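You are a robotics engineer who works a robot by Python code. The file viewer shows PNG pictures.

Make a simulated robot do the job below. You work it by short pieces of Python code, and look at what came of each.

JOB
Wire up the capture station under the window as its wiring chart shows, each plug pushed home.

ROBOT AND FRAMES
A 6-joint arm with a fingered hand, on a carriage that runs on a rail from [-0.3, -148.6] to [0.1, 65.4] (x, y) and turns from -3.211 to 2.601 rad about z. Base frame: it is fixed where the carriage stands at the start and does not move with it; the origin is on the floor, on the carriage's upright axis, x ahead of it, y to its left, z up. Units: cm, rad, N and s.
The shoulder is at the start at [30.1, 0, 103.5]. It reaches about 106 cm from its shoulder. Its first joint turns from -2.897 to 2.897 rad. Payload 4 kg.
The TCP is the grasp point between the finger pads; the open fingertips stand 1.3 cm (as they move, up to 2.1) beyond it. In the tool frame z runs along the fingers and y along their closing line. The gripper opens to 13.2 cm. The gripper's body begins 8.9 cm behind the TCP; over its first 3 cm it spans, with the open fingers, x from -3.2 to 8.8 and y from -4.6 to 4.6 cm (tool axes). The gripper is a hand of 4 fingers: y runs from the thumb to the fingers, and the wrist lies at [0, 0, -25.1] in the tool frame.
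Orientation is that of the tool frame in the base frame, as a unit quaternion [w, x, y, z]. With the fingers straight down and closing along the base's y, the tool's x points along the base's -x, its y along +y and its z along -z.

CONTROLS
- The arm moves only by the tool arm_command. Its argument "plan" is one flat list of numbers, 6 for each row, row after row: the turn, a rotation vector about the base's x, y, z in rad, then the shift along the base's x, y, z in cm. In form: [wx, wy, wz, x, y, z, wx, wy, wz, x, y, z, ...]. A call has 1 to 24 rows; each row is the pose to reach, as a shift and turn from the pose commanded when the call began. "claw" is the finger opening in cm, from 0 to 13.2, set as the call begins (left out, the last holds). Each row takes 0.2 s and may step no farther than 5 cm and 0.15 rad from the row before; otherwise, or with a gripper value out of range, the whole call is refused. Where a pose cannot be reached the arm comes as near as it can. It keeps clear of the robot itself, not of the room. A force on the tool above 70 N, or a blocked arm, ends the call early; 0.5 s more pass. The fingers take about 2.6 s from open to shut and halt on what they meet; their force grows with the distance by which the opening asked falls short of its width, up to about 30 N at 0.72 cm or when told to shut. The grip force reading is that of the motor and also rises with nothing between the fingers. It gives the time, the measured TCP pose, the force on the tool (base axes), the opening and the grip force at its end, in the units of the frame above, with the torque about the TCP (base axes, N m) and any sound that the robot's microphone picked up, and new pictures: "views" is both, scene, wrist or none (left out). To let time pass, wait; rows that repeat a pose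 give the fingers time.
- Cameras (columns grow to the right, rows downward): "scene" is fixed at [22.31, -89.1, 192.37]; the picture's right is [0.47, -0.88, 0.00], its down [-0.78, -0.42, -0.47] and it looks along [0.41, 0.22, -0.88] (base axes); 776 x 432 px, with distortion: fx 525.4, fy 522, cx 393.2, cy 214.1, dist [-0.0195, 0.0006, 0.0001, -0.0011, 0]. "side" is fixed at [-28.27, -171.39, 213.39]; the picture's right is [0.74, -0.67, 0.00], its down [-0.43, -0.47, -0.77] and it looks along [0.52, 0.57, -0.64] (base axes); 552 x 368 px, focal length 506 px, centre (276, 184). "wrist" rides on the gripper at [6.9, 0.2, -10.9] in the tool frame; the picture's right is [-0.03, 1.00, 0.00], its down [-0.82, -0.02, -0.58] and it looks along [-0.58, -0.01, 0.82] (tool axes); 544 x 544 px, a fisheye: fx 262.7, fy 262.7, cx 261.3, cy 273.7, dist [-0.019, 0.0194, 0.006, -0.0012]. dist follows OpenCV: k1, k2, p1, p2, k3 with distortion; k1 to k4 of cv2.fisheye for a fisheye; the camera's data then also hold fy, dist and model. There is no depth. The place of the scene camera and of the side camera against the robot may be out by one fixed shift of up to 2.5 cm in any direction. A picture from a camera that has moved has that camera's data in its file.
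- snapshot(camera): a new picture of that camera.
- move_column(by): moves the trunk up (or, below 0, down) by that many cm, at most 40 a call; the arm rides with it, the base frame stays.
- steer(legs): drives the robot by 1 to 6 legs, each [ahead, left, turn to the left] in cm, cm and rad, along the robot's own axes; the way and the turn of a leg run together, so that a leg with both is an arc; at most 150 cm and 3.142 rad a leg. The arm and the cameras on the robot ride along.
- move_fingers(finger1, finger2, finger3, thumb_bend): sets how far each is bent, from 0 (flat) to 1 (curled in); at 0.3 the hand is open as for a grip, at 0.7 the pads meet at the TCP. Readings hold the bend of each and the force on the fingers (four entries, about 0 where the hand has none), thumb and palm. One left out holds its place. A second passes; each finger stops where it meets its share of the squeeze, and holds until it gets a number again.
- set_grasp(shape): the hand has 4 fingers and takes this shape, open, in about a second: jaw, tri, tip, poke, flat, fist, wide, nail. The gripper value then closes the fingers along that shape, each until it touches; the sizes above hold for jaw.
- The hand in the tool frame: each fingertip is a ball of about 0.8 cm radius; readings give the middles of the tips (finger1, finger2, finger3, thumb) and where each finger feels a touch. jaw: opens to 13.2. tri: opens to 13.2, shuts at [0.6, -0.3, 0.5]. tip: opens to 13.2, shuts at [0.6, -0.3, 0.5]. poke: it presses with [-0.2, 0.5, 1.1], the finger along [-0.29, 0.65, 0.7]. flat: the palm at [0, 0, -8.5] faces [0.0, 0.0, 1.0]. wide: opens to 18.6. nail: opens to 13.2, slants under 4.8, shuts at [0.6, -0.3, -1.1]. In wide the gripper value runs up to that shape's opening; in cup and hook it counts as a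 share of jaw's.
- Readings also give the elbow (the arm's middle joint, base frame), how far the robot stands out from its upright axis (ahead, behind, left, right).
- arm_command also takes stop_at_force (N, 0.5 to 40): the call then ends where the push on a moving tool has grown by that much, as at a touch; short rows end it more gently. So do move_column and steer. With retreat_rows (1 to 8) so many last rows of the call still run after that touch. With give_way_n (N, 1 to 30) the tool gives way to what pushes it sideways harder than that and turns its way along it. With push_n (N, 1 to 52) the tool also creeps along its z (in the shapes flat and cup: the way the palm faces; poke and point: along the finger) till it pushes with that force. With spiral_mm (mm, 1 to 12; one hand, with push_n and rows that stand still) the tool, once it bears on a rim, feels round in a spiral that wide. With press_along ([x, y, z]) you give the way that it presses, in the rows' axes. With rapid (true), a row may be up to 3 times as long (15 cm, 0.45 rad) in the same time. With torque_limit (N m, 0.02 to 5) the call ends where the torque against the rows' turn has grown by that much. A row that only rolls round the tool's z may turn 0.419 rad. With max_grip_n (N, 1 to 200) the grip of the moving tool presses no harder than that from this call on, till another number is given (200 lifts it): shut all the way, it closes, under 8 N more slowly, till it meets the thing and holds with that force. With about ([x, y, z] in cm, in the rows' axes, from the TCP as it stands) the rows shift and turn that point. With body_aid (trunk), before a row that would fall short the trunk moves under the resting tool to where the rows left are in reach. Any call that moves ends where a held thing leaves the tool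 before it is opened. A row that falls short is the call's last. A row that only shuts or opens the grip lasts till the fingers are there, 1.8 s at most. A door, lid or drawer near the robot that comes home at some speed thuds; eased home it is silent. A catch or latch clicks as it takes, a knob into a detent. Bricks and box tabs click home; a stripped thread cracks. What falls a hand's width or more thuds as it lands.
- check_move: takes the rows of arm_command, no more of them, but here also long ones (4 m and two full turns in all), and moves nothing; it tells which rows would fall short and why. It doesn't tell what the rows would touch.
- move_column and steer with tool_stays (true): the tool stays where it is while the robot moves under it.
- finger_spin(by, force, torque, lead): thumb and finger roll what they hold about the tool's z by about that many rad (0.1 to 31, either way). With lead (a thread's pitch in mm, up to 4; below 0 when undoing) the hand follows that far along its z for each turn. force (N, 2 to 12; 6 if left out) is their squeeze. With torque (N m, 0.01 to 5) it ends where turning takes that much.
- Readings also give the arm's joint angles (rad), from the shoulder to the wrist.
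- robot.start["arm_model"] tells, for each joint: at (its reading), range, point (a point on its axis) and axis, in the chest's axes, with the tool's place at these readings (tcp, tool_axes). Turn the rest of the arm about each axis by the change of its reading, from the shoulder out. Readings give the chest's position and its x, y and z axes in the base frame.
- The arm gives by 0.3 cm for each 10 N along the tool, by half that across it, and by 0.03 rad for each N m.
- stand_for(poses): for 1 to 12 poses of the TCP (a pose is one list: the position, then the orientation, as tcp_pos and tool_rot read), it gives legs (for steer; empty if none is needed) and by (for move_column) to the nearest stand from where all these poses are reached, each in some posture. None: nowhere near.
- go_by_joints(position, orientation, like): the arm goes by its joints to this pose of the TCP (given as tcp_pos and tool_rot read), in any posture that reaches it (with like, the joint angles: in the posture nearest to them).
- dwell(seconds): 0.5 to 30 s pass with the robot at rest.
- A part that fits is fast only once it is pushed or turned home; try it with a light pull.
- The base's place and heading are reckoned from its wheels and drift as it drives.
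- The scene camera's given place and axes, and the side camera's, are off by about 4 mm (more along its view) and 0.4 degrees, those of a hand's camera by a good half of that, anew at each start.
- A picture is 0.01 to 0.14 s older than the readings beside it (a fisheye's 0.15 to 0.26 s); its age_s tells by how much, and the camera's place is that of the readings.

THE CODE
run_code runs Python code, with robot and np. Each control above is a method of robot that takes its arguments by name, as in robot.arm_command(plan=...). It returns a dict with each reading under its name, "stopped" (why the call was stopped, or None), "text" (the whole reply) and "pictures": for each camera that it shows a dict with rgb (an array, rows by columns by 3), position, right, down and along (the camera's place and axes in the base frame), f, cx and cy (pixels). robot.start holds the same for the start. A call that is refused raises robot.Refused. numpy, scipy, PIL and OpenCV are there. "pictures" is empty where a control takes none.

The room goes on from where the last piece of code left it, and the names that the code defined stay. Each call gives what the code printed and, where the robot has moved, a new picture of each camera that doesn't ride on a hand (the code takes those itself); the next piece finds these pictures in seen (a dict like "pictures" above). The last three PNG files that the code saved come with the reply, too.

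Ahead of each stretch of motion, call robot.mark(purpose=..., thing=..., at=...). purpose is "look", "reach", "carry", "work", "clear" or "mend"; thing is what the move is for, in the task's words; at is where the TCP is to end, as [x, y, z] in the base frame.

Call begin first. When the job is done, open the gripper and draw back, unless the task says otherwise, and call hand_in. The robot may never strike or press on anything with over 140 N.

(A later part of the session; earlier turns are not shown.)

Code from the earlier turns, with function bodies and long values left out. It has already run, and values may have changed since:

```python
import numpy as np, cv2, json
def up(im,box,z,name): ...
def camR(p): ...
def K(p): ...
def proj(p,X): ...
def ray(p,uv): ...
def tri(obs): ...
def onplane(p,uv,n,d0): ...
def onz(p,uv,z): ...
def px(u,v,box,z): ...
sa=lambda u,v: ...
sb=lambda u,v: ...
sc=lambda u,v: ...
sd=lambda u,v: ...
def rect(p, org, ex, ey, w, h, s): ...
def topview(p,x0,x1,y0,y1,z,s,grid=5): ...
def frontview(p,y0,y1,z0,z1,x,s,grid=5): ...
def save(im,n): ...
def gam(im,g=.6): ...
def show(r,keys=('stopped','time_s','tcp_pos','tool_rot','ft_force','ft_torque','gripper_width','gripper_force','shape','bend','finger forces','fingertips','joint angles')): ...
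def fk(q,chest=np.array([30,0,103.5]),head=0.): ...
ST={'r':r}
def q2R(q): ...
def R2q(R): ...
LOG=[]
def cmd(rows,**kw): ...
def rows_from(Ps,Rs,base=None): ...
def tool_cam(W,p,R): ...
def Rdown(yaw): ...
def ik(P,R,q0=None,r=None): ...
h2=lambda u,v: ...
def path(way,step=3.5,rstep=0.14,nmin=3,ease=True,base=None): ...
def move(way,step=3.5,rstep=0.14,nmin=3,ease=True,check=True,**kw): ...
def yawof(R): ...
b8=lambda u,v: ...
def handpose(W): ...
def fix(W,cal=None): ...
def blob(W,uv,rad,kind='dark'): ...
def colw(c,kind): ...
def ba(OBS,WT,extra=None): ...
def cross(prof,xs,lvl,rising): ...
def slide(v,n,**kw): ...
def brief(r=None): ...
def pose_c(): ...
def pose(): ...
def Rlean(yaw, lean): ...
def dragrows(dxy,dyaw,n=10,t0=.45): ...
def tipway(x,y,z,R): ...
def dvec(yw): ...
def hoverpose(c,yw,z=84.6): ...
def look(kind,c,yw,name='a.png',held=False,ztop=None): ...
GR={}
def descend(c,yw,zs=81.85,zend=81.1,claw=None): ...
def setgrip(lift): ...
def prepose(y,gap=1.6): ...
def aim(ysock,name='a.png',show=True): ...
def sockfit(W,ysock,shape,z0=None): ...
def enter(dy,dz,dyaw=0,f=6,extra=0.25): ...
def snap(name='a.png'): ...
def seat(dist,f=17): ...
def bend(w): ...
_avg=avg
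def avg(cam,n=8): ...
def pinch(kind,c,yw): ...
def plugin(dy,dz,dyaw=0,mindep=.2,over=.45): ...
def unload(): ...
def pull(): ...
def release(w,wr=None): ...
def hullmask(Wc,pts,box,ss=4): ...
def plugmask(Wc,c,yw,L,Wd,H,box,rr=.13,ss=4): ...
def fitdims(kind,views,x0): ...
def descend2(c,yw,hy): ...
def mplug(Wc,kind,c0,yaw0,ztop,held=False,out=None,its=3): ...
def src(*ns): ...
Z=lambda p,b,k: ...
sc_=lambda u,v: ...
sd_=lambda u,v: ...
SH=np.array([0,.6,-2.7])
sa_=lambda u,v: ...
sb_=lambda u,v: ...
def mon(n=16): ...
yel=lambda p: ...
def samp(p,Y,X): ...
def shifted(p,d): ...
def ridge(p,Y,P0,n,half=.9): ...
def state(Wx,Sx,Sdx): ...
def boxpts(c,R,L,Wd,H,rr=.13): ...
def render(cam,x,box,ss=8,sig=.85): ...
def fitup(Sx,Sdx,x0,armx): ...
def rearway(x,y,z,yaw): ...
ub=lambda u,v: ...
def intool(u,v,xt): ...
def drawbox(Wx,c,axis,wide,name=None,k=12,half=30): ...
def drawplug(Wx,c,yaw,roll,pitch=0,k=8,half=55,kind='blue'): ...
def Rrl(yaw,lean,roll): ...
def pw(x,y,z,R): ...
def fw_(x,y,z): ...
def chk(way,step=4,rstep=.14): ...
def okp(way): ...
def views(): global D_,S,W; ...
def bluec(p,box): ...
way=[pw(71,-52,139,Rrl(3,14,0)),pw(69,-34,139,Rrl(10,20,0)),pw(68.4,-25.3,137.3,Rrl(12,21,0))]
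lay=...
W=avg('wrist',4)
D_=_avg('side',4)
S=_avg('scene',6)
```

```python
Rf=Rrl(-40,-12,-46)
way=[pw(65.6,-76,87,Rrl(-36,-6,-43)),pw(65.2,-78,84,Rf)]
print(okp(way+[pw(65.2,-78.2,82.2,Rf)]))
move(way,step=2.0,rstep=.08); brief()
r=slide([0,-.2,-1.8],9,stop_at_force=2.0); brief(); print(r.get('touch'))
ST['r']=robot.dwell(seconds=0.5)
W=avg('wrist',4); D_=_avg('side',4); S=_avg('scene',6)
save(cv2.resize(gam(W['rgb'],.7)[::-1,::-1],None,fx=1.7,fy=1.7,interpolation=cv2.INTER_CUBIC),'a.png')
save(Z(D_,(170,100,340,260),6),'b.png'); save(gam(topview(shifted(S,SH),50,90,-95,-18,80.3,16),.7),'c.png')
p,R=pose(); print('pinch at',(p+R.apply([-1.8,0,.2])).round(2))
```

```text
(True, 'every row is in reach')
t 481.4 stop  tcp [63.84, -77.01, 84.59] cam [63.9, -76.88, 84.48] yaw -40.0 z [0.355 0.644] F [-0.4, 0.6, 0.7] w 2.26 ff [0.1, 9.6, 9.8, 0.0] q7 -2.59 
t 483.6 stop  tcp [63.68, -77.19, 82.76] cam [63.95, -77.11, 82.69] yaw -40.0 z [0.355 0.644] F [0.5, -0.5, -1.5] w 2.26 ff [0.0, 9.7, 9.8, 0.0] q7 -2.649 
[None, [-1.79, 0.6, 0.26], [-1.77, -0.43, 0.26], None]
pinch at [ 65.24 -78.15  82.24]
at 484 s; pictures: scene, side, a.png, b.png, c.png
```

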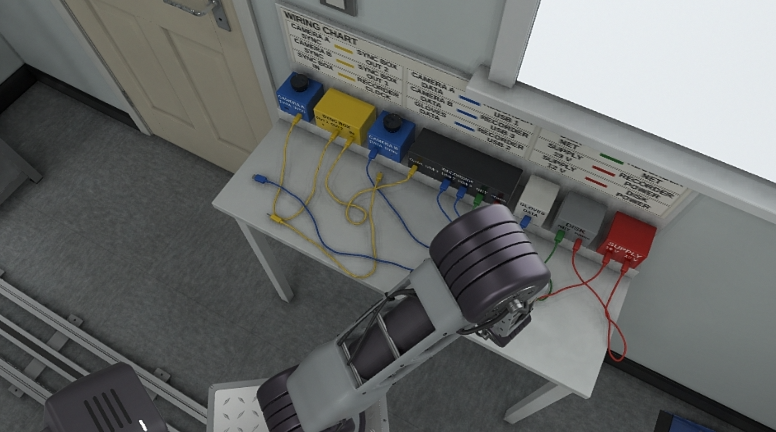

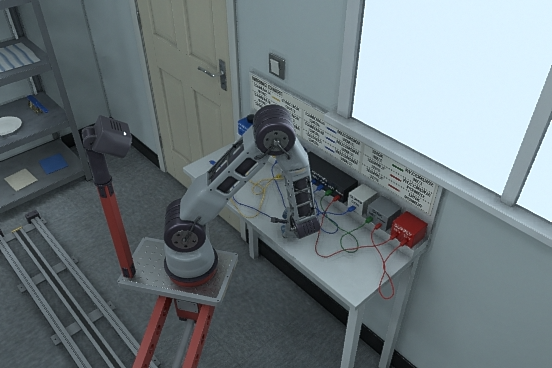

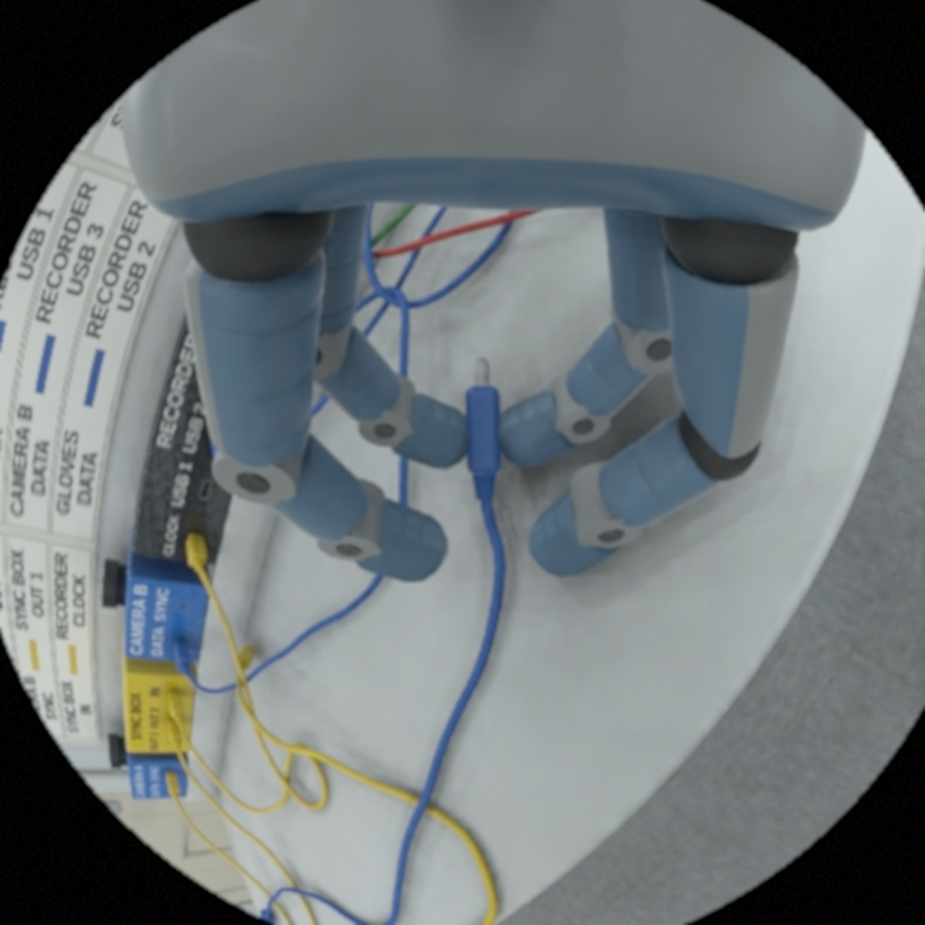

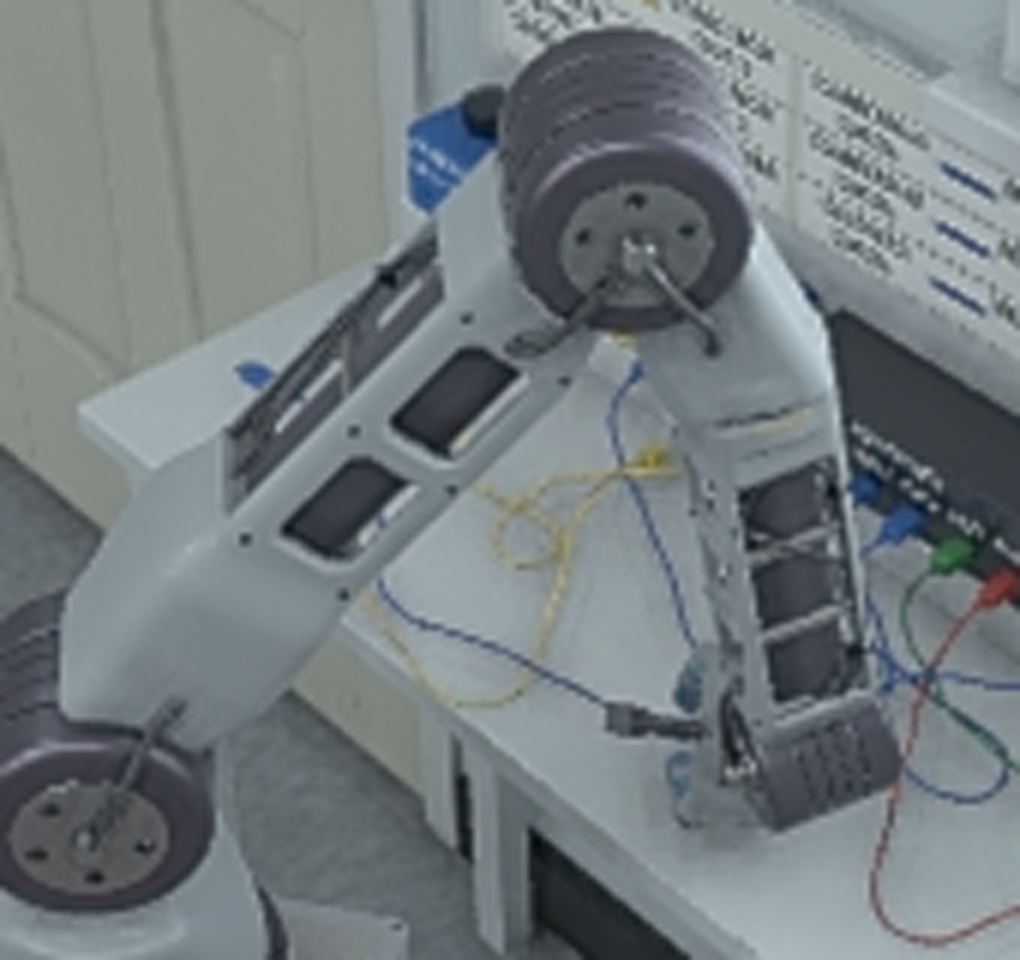

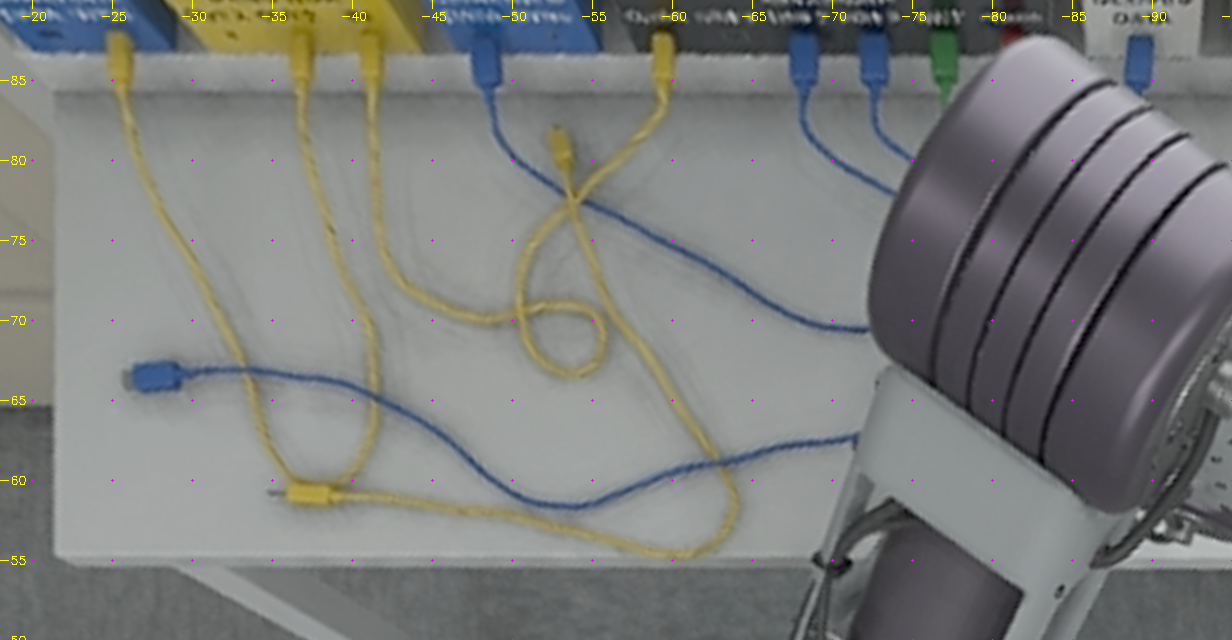

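```python
r=robot.move_fingers(finger2=bend(4.0),finger3=bend(2.2)); ST['r']=r; brief(); print(r['fingertips'],r.get('touch'))
W=avg('wrist',5)
save(cv2.resize(gam(W['rgb'],.7)[::-1,::-1],None,fx=1.7,fy=1.7,interpolation=cv2.INTER_CUBIC),'a.png')
save(gam(topview(fix(W),57,73,-86,-70,80.6,50,grid=2),.7),'b.png')
```

```text
t 485.4 stop  tcp [63.81, -77.27, 82.92] cam [63.77, -77.19, 82.91] yaw -40.2 z [0.357 0.638] F [0.95, 0.94, 4.68] w 2.27 ff [0.0, 0.0, 9.4, 0.0] q7 -2.641 
[[1.73, 1.98, 0.53], [-1.78, 3.05, 0.25], [-1.77, -1.91, 0.21], [1.74, -1.92, 0.48]] [None, None, [-2.02, -4.16, -0.57], None]
at 485 s; pictures: scene, side, a.png, b.png
```

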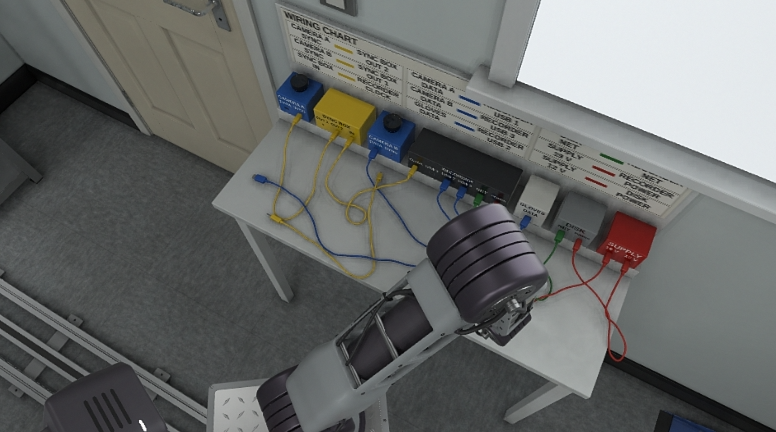

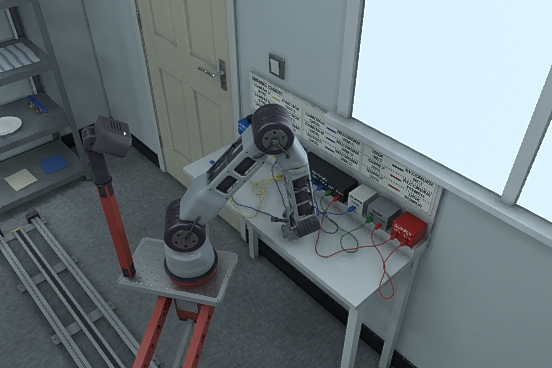

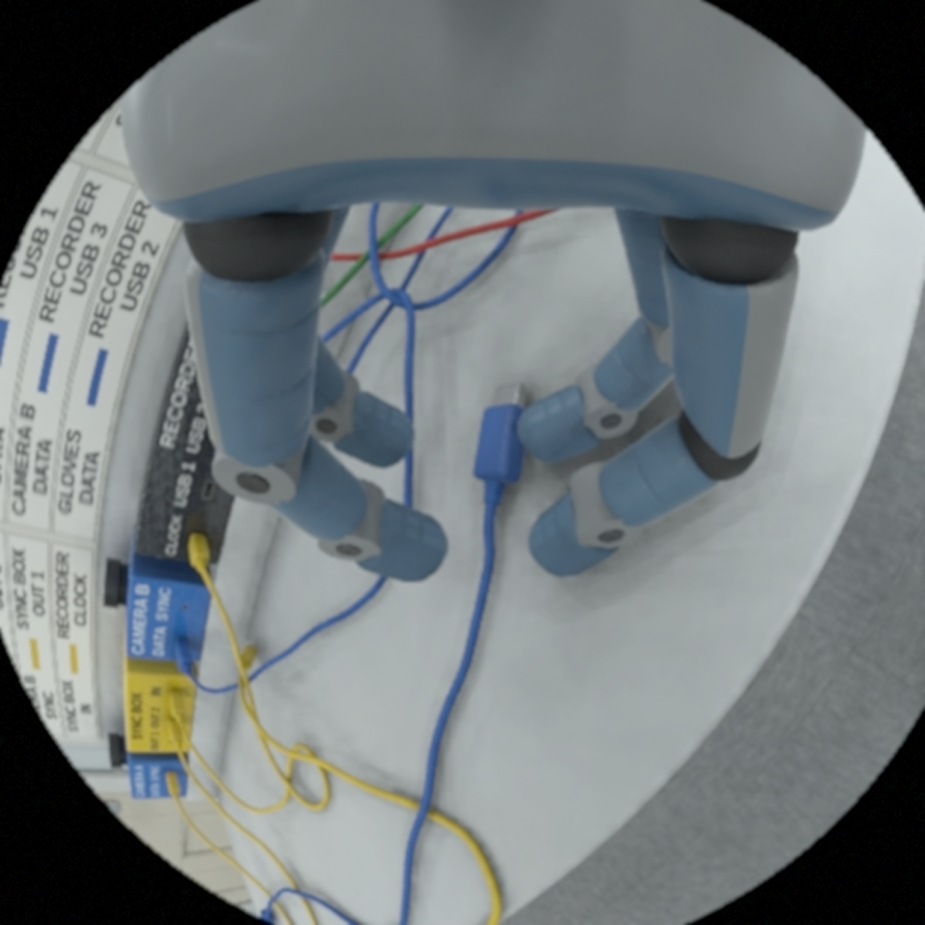

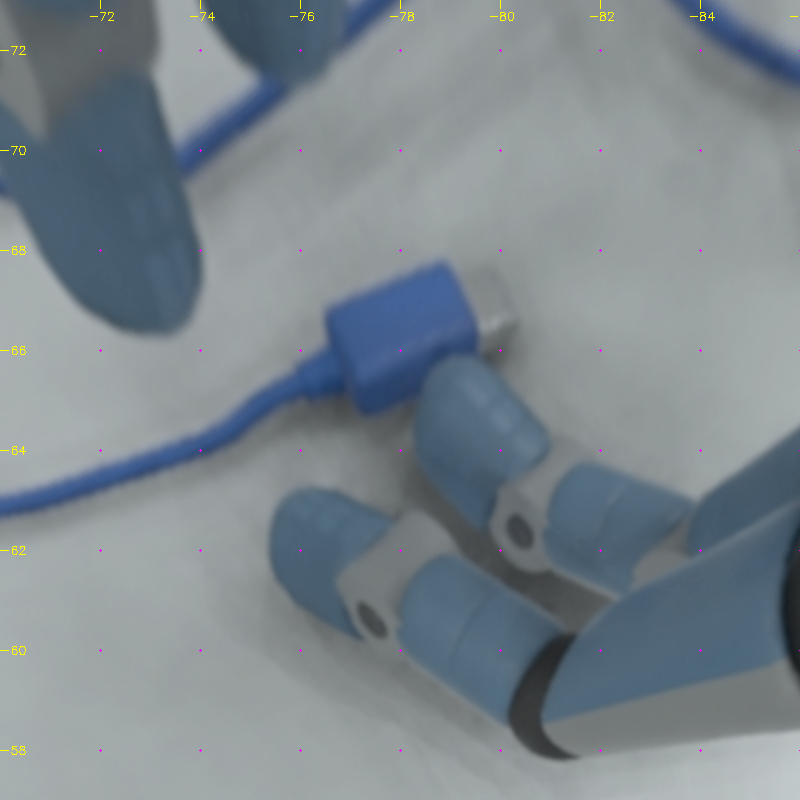

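```python
c=np.array([66.0,-78.2,80.9]); yw=np.radians(-65); BACK=2.15
P,R=hoverpose(c,yw,84.6); p0,R0=pose()
robot.mark(purpose='reach',thing='blue plug for RECORDER USB 1',at=[float(v) for v in P])
way=[(p0+[-.2,-.1,1.6],R0),pw(65.4,-78,85.2,Rrl(-52,-6,-24)),(P,R)]
move(way,step=1.5,rstep=.085,claw=2.45); brief()
ST['r']=robot.dwell(seconds=0.5)
W,c,yw=look('blue',c,yw)
```

```text
t 488.1 stop  tcp [65.12, -76.12, 84.31] cam [65.26, -76.21, 84.33] yaw -65.0 z [0.008 0.009] F [-0.5, 0.2, 0.6] w 2.45 ff [0.0, 0.0, 0.0, 0.0] q7 -0.574 
plug [ 66.2  -77.99  80.88] yaw -64.5 w [1.66, 1.66]
at 489 s; pictures: scene, side, a.png
```

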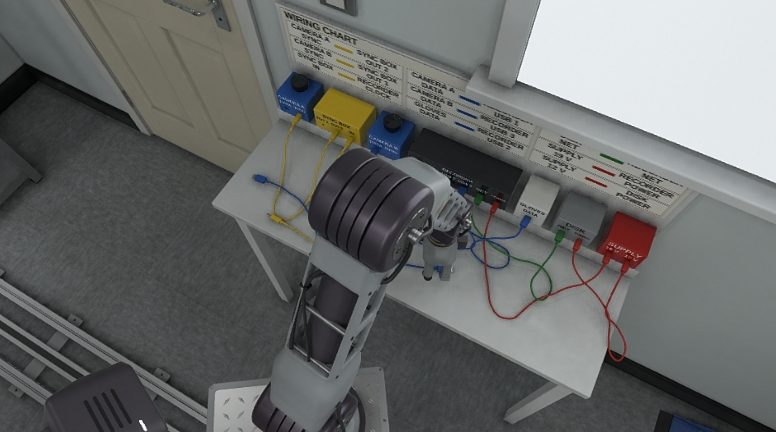

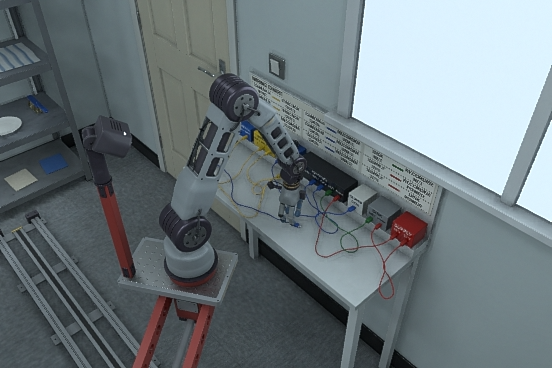

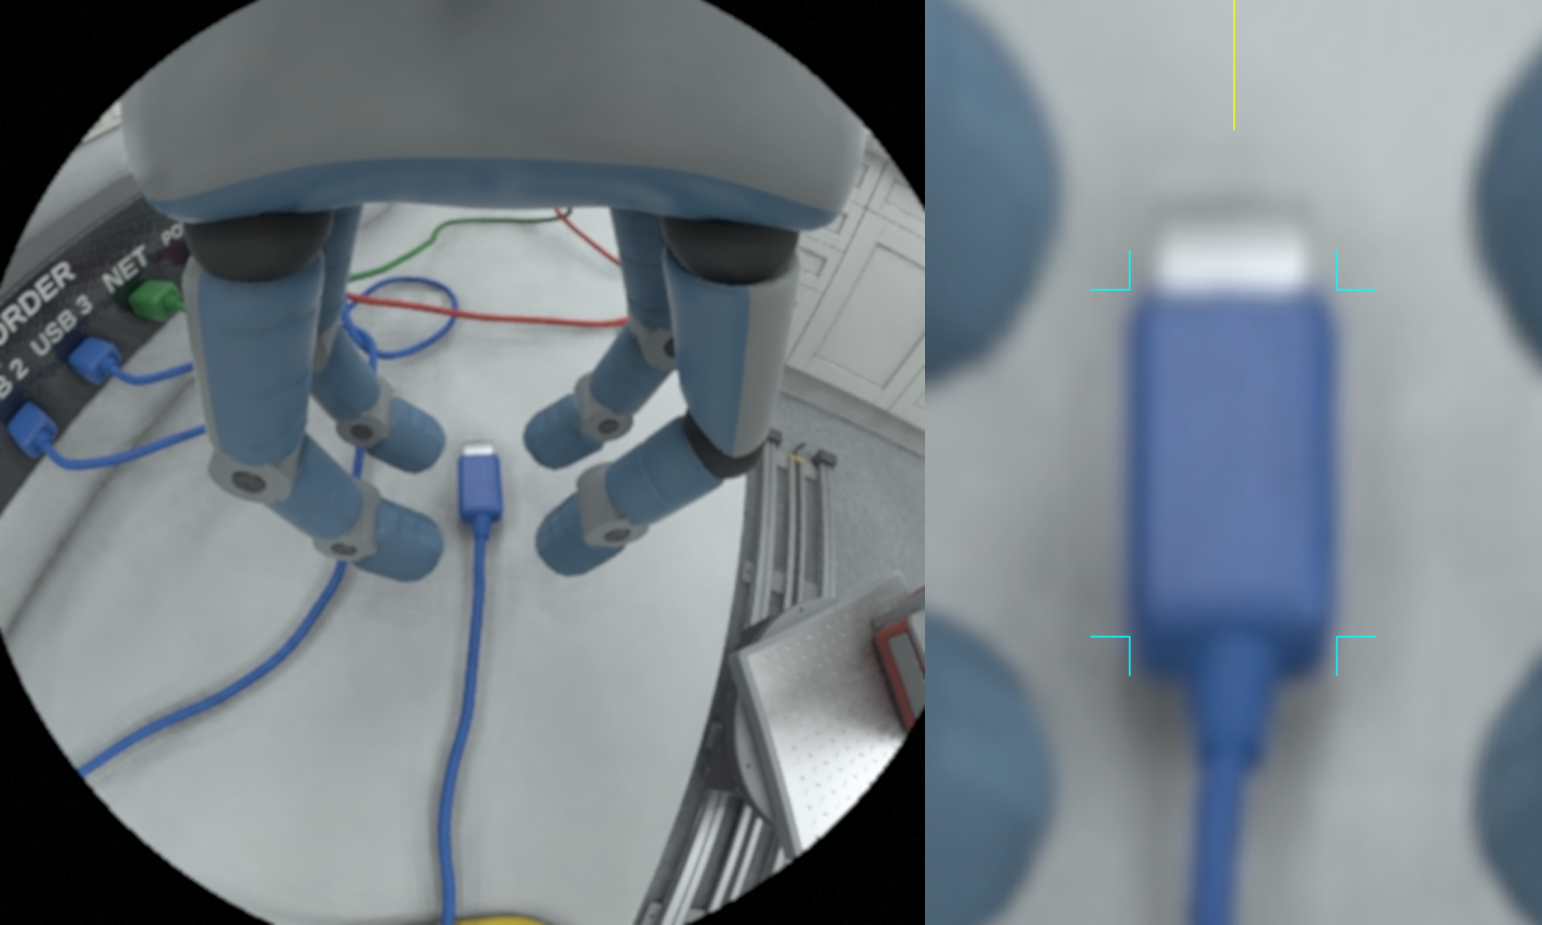

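```python
descend(c,yw); unload(); ok=pinch('blue',c,yw); print(ok)
```

```text
t 491.5 stop stopped in row 12: the force on the tool changed by as much  tcp [65.23, -76.05, 81.42] cam [65.28, -76.05, 81.39] yaw -64.7 z [-0.006  0.002] F [-1.2, 0.8, 0.8] w 2.45 ff [0.1, 0.3, 0.0, 0.0] q7 -0.555 
touch [None, [-2.26, 1.83, 1.5], None, None]
t 492.5 stop  tcp [65.23, -76.05, 81.41] cam [65.28, -76.05, 81.37] yaw -64.7 z [-0.006  0.002] F [-0.17, -0.05, 0.0] w 2.6 ff [0.0, 9.3, 9.3, 0.1] q7 -0.557 
[[1.85, 2.01, 0.5], [-1.82, 1.47, 0.39], [-1.84, -1.35, 0.41], [1.81, -2.15, 0.51]] [None, [-1.74, 0.84, 0.34], [-1.81, -0.84, 0.27], None]
before [-2.23  0.03  0.51] dyaw 0.0 after [-2.29 -0.02  0.51] dyaw -0.1 [1.65, 1.59]
zpick 81.40 lift 0.07
grip [-2.22 -0.01  0.44] zaxis 0.89 dyaw -0.1
True
at 493 s; pictures: scene, side, c.png
```

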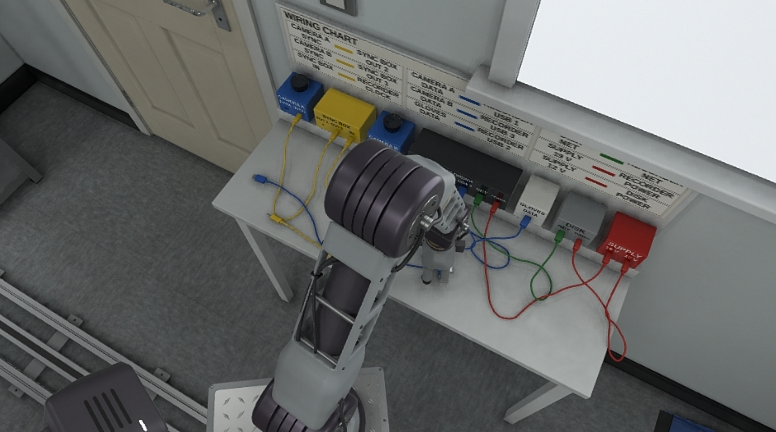

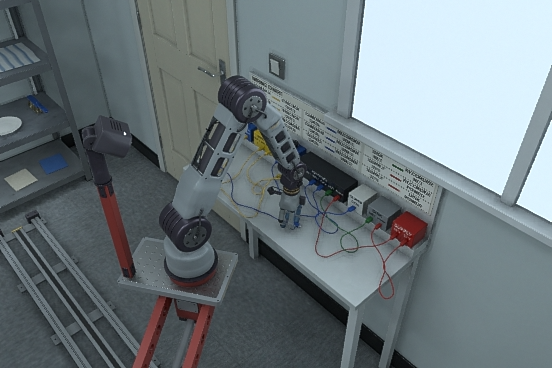

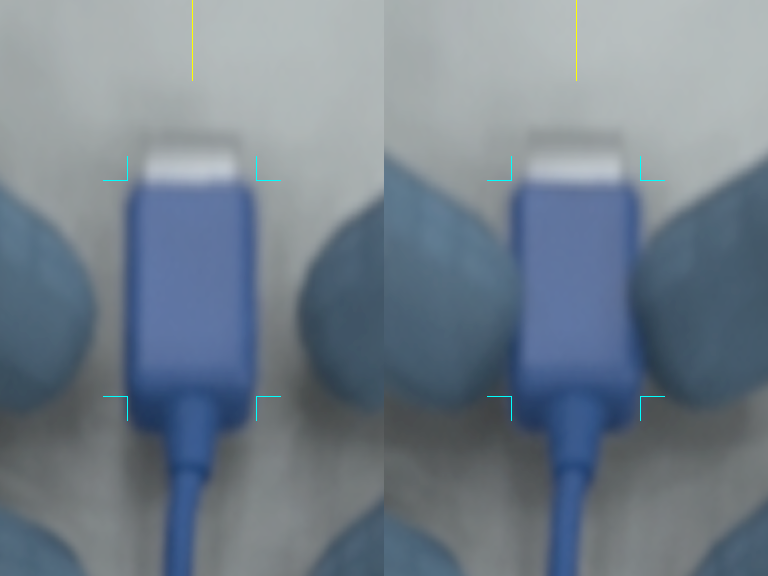

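```python
P,R=prepose(-65.45,1.8); p0,R0=pose(); print(P)
robot.mark(purpose='carry',thing='blue plug to RECORDER USB 1',at=[float(v) for v in P])
way=[(p0+[0.4,0,2.0],R0),(np.array([69.5,-74.2,86.6]),Rdown(np.radians(-45))),(np.array([73.8,-69.5,87.8]),Rdown(np.radians(-17))),(P+[-1.4,-.2,0.1],R),(P,R)]
move(way,step=2.0,rstep=.11); brief()
ST['r']=robot.dwell(seconds=0.5)
W=aim(-65.45); ys,zs=sockfit(W,-65.45,(1.3,.55))
```

```text
[ 78.20783146 -65.44076633  87.02970024]
t 495.6 stop  tcp [78.15, -65.4, 87.11] cam [78.2, -65.35, 87.05] yaw 0.0 z [-0.002  0.006] F [-0.4, -0.6, 0.3] w 2.6 ff [0.0, 9.3, 9.4, 0.0] q7 -1.461 
in tool [-2.31 -0.01  0.45] was [-2.22 -0.01  0.44] plug yaw -0.7 [1.59, 1.61]
tip [ 82.91 -65.44  86.17] hand [ 78.17 -65.4   87.06] [ 78.17 -65.4   87.06]
socket y -65.45 z(on XF) 86.24 score 266
at 496 s; pictures: scene, side, a.png, b.png
```

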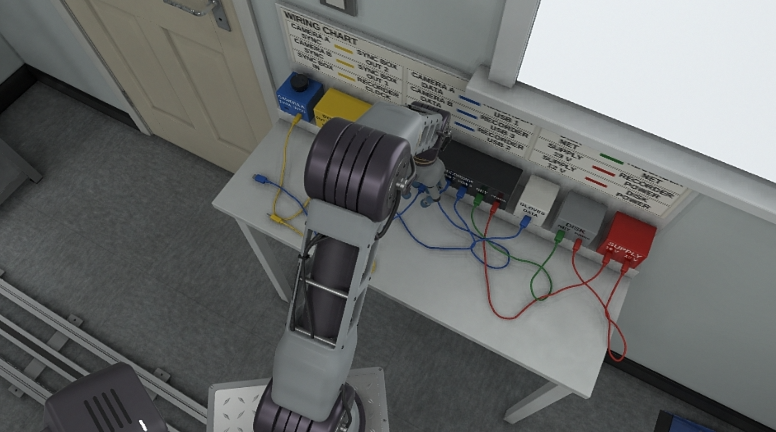

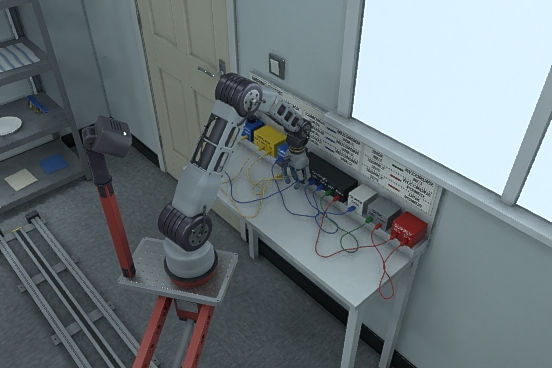

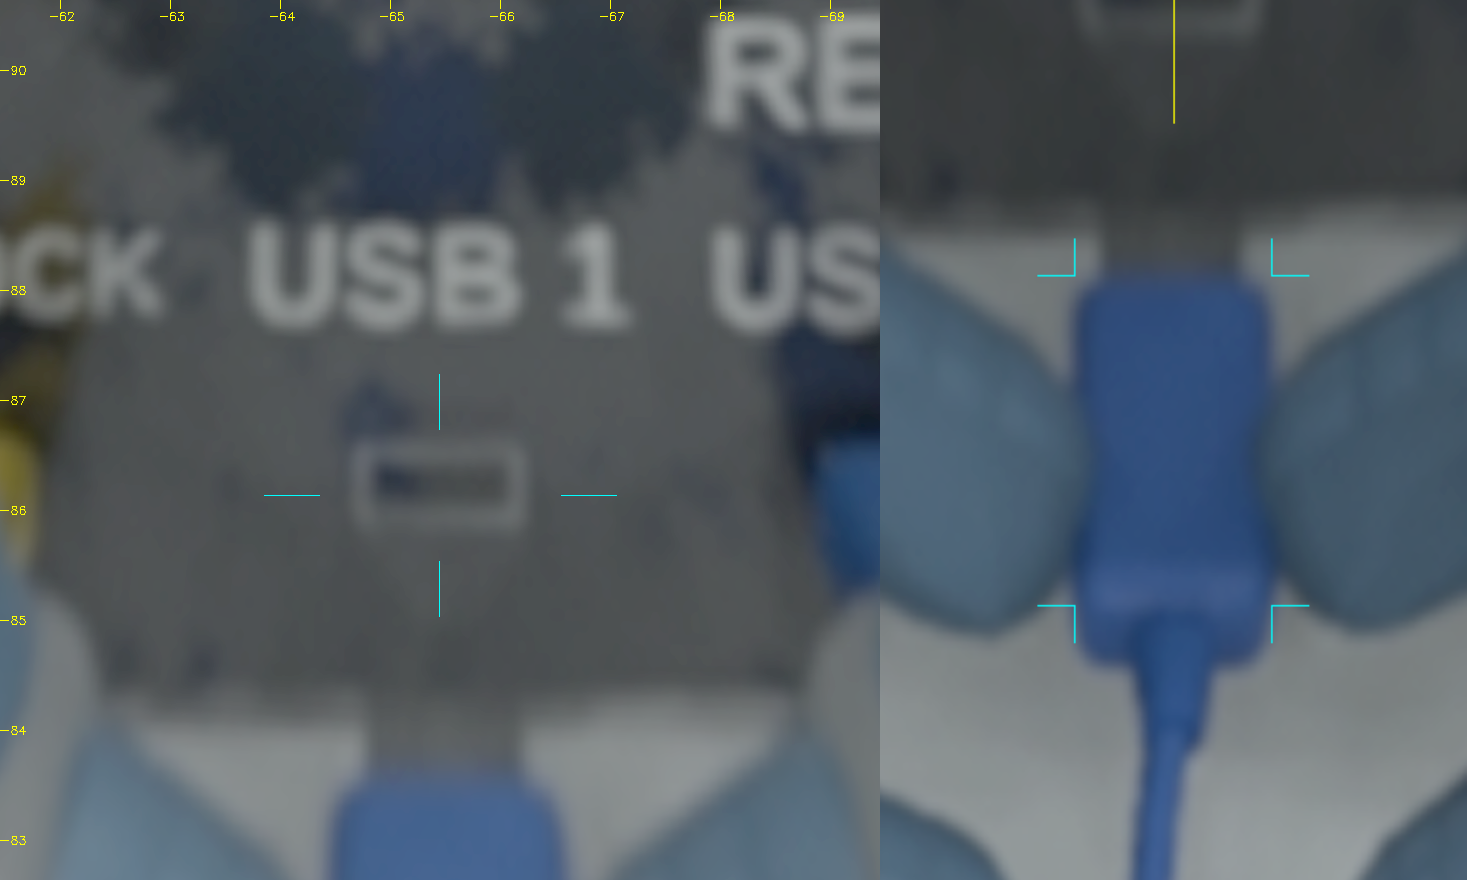

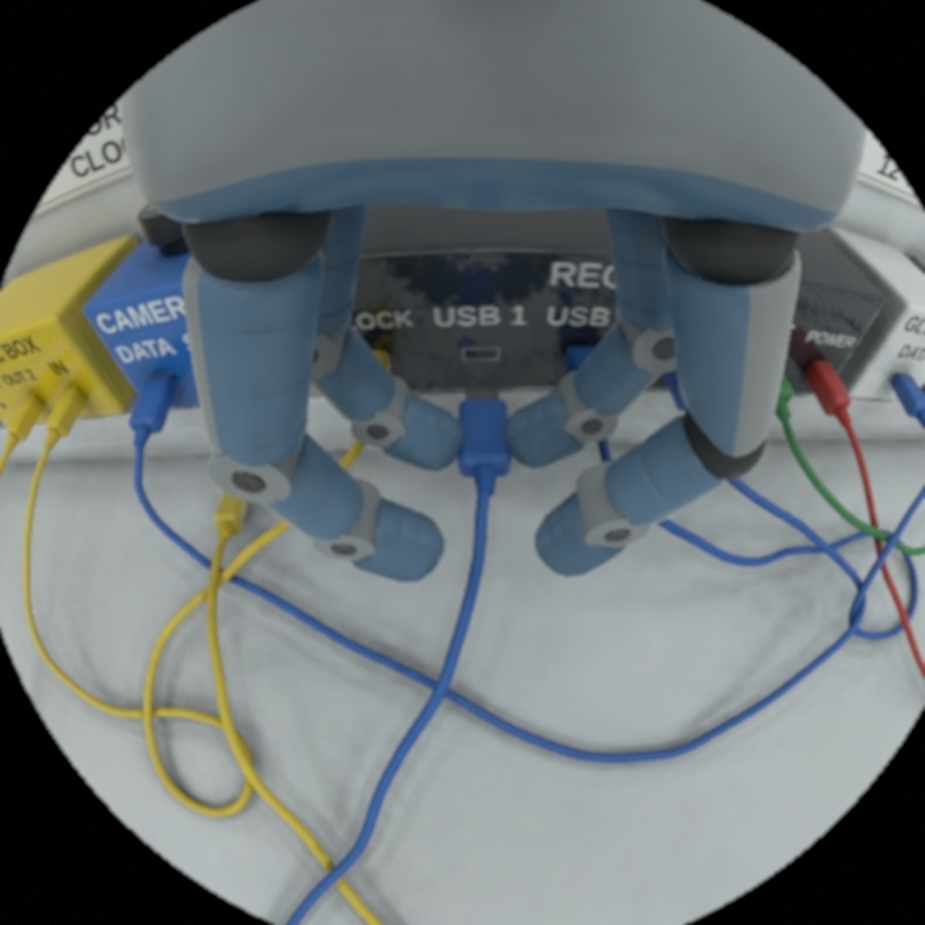

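```python
for i,(rows,kw,r) in enumerate(LOG):
    if r['tcp_pos'][0]>79.5 and r['tcp_pos'][2]>86.3 and r['finger forces'][1]>5 and r['fingertips'][1][1]-r['fingertips'][2][1]>2.6:
        print(i,round(r['time_s'],1),np.round(r['tcp_pos'],2),np.round(rows[-1][3:],2),kw,np.round(r['ft_force'],1),r.get('heard'),(r['stopped'] or '')[:18],round(r['fingertips'][1][1]-r['fingertips'][2][1],2))
```

```text
47 137.4 [ 80.34 -78.16  86.9 ] [ 3.38 -0.07  0.  ] {'stop_at_force': 6} [-1.4  0.1 -0.7] None stopped in row 14: 2.66
48 139.9 [ 80.93 -78.04  86.71] [1. 0. 0.] {'stop_at_force': 17} [-10.5   0.6   0.5] snap  2.66
49 141.0 [ 80.78 -78.    86.88] [-0.59  0.    0.  ] {} [ 2.   2.  -1.3] None  2.66
54 156.9 [ 80.55 -97.94  86.87] [ 3.33 -0.18  0.  ] {'stop_at_force': 6} [-0.9  0.2 -0.4] None stopped in row 14: 2.82
55 159.4 [ 81.22 -97.78  86.71] [1.05 0.   0.  ] {'stop_at_force': 17} [-11.6   2.    0.8] snap  2.82
56 160.4 [ 81.08 -97.83  86.79] [-0.64  0.    0.  ] {} [ 2.4  1.4 -1.8] None  2.82
61 178.3 [ 80.91 -50.34  86.94] [3.17 0.2  0.1 ] {'stop_at_force': 6} [-1.1  0.6 -0.3] None stopped in row 15: 2.7
62 180.1 [ 81.38 -50.38  87.03] [0.72 0.   0.  ] {'stop_at_force': 17} [-10.5  -0.5   0.5] None  2.72
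63 181.4 [ 81.62 -50.37  87.03] [0.45 0.   0.  ] {'stop_at_force': 9} [-13.4  -0.4  -0.1] None  2.72
64 182.1 [ 81.34 -50.38  87.01] [-0.62  0.    0.  ] {} [-1.2  2.6 -2.1] None  2.72
77 216.8 [ 80.71 -73.68  86.97] [3.16 0.14 0.1 ] {'stop_at_force': 6} [-3.2  0.9 -0.2] None stopped in row 14: 2.73
78 219.1 [ 81.46 -73.64  87.08] [ 1.02  0.   -0.2 ] {'stop_at_force': 16} [-10.7   0.2   1.3] snap  2.68
79 220.0 [ 81.31 -73.81  87.06] [-0.6  0.   0. ] {} [ 1.5  2.1 -0.9] None  2.79
83 241.0 [ 80.4  -90.16  86.92] [ 2.95 -0.13 -0.03] {'stop_at_force': 6} [-0.3  0.2 -0.1] None stopped in row 14: 2.65
84 243.1 [ 80.99 -90.15  86.94] [ 0.91  0.   -0.15] {'stop_at_force': 16} [-8.6  0.9  0.8] snap  2.65
85 244.0 [ 80.77 -90.14  86.88] [-0.5  0.   0. ] {} [-0.1  0.9  1.2] None  2.65
86 244.7 [ 80.85 -90.2   86.76] [-0.07  0.    0.  ] {} [2.4 1.4 0.3] None  2.65
94 269.1 [ 80.71 -69.78  87.12] [ 3.04 -0.04  0.12] {'stop_at_force': 6} [-1.8  0.8  0.3] None stopped in row 15: 2.85
95 271.4 [ 81.22 -69.7   86.95] [ 0.9   0.   -0.15] {'stop_at_force': 16} [-9.4  0.5  1.5] snap  2.72
96 272.3 [ 81.02 -69.77  87.05] [-0.54  0.    0.  ] {} [ 3.3  1.4 -0.9] None  2.72
at 496 s; pictures: none, as the robot has not moved
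```

```python
p0,_=pose()
robot.mark(purpose='work',thing='blue plug into RECORDER USB 1',at=[float(p0[0]+2.9),float(p0[1]),float(p0[2])])
dep=enter(ys-GR['tip'][1],0.03,0); W=snap('a.png'); ok=False
if ST['r'].get('heard'): ok=True
elif dep>.3:
    r=slide([1.07-dep+.55,0,-.12],10,stop_at_force=16); brief(); W=snap('b.png'); ok=bool(r.get('heard'))
if ok: print('pull',pull())
```

```text
t 499.5 stop stopped in row 14: the force on the tool changed by as much  tcp [80.61, -65.41, 87.17] cam [80.63, -65.35, 87.11] yaw -0.1 z [0.    0.006] F [-1.6, 0.3, -0.9] w 2.6 ff [0.0, 9.3, 9.1, 0.0] q7 -1.466 
gap was 1.74 depth 0.70 of 1.07
t 501.7 stop  tcp [81.11, -65.48, 86.93] cam [81.19, -65.41, 87.09] yaw -0.1 z [-0.004  0.006] F [-7.9, -0.5, 0.8] w 2.6 ff [0.1, 10.0, 9.4, 0.0] q7 -1.468 HEARD snap
t 502.5 stop  tcp [81.11, -65.42, 86.92] cam [81.15, -65.47, 86.95] yaw -0.1 z [0.    0.006] F [-0.74, 0.98, 0.49] w 2.6 ff [0.1, 10.0, 9.2, 0.1] q7 -1.468 
t 503.2 stop  tcp [81.06, -65.41, 86.91] cam [81.1, -65.45, 86.95] yaw -0.1 z [0.002 0.006] F [3.06, 0.06, -0.61] w 2.6 ff [0.0, 9.7, 9.1, 0.1] q7 -1.468 
pull 3.06
at 503 s; pictures: scene, side, a.png, b.png
```

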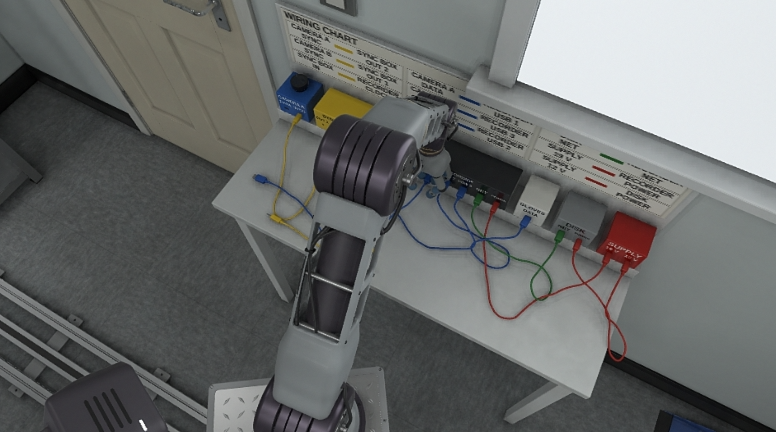

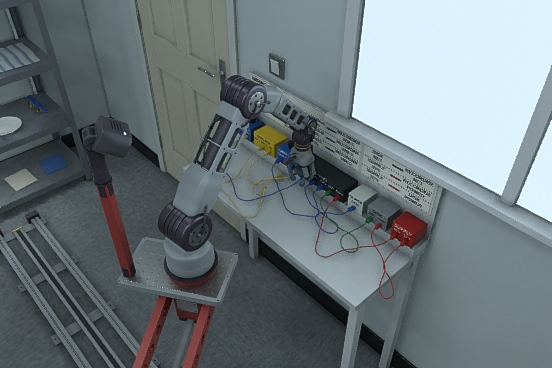

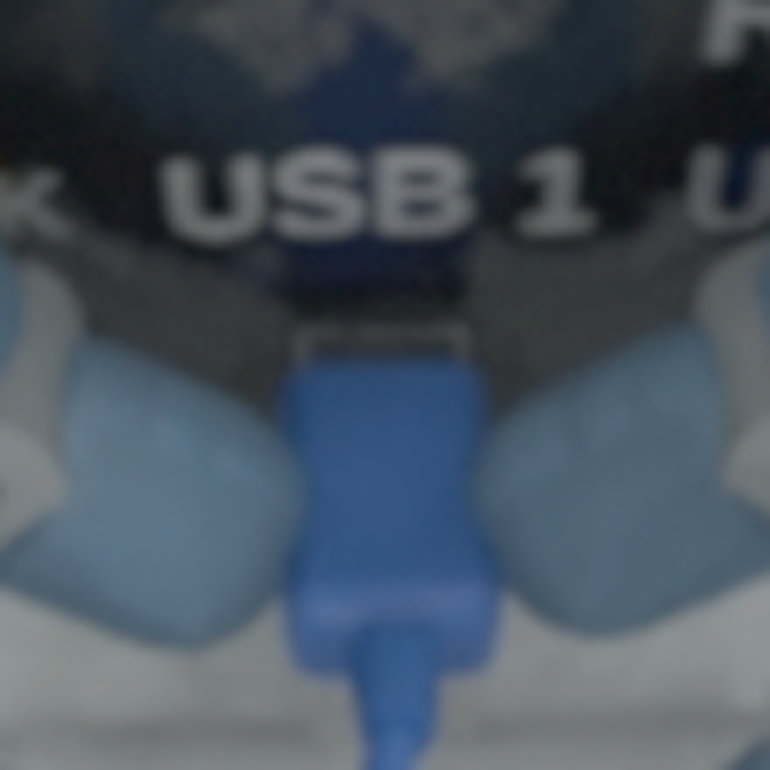

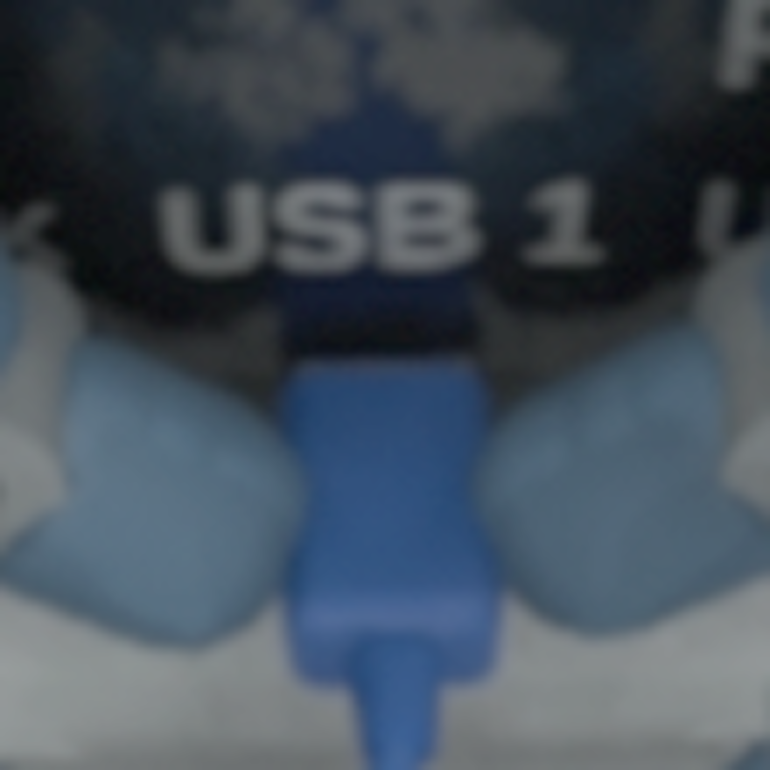

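```python
p0,R0=pose()
robot.mark(purpose='clear',thing='blue plug in RECORDER USB 1',at=[float(p0[0]-3.2),float(p0[1]),float(p0[2]+3.8)])
release(2.05)
W1=avg('wrist',6)
P=np.array([75.0,-55.8,88.3]); R=Rdown(np.radians(14))
robot.mark(purpose='reach',thing='yellow plug for CAMERA B SYNC',at=[float(v) for v in P])
way=[(p0+[-.3,0,2],R0),(p0+[-3.4,1.0,3.6],R0),(np.array([75.6,-59,90]),Rdown(np.radians(9))),(P,R)]
move(way,step=2.0,rstep=.1,claw=2.0); brief()
ST['r']=robot.dwell(seconds=0.5)
W=avg('wrist',8); W2=W
save(cv2.resize(gam(W['rgb'],.7)[::-1,::-1],None,fx=1.7,fy=1.7,interpolation=cv2.INTER_CUBIC),'a.png')
save(gam(topview(fix(W),64,86,-68,-42,80.6,45,grid=2),.7),'b.png')
save(gam(topview(fix(W1),64,86,-68,-42,80.6,45,grid=2),.7),'c.png')
```

```text
t 504.5 stop  tcp [80.91, -65.46, 86.99] cam [80.94, -65.53, 86.95] yaw -0.1 z [0.002 0.006] F [0.72, 0.33, 0.27] w 2.6 ff [0.1, 0.1, 0.0, 0.0] q7 -1.468 
[[1.85, 2.01, 0.5], [-1.82, 2.0, 0.56], [-1.8, -1.74, 0.59], [1.81, -2.15, 0.51]]
t 506.6 stop  tcp [74.96, -55.79, 88.36] cam [74.98, -55.76, 88.27] yaw 14.1 z [ 0.002 -0.002] F [-0.5, 0.0, 0.5] w 2.01 ff [0.0, 0.0, 0.0, 0.0] q7 -1.506
at 507 s; pictures: scene, side, a.png, b.png, c.png
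```

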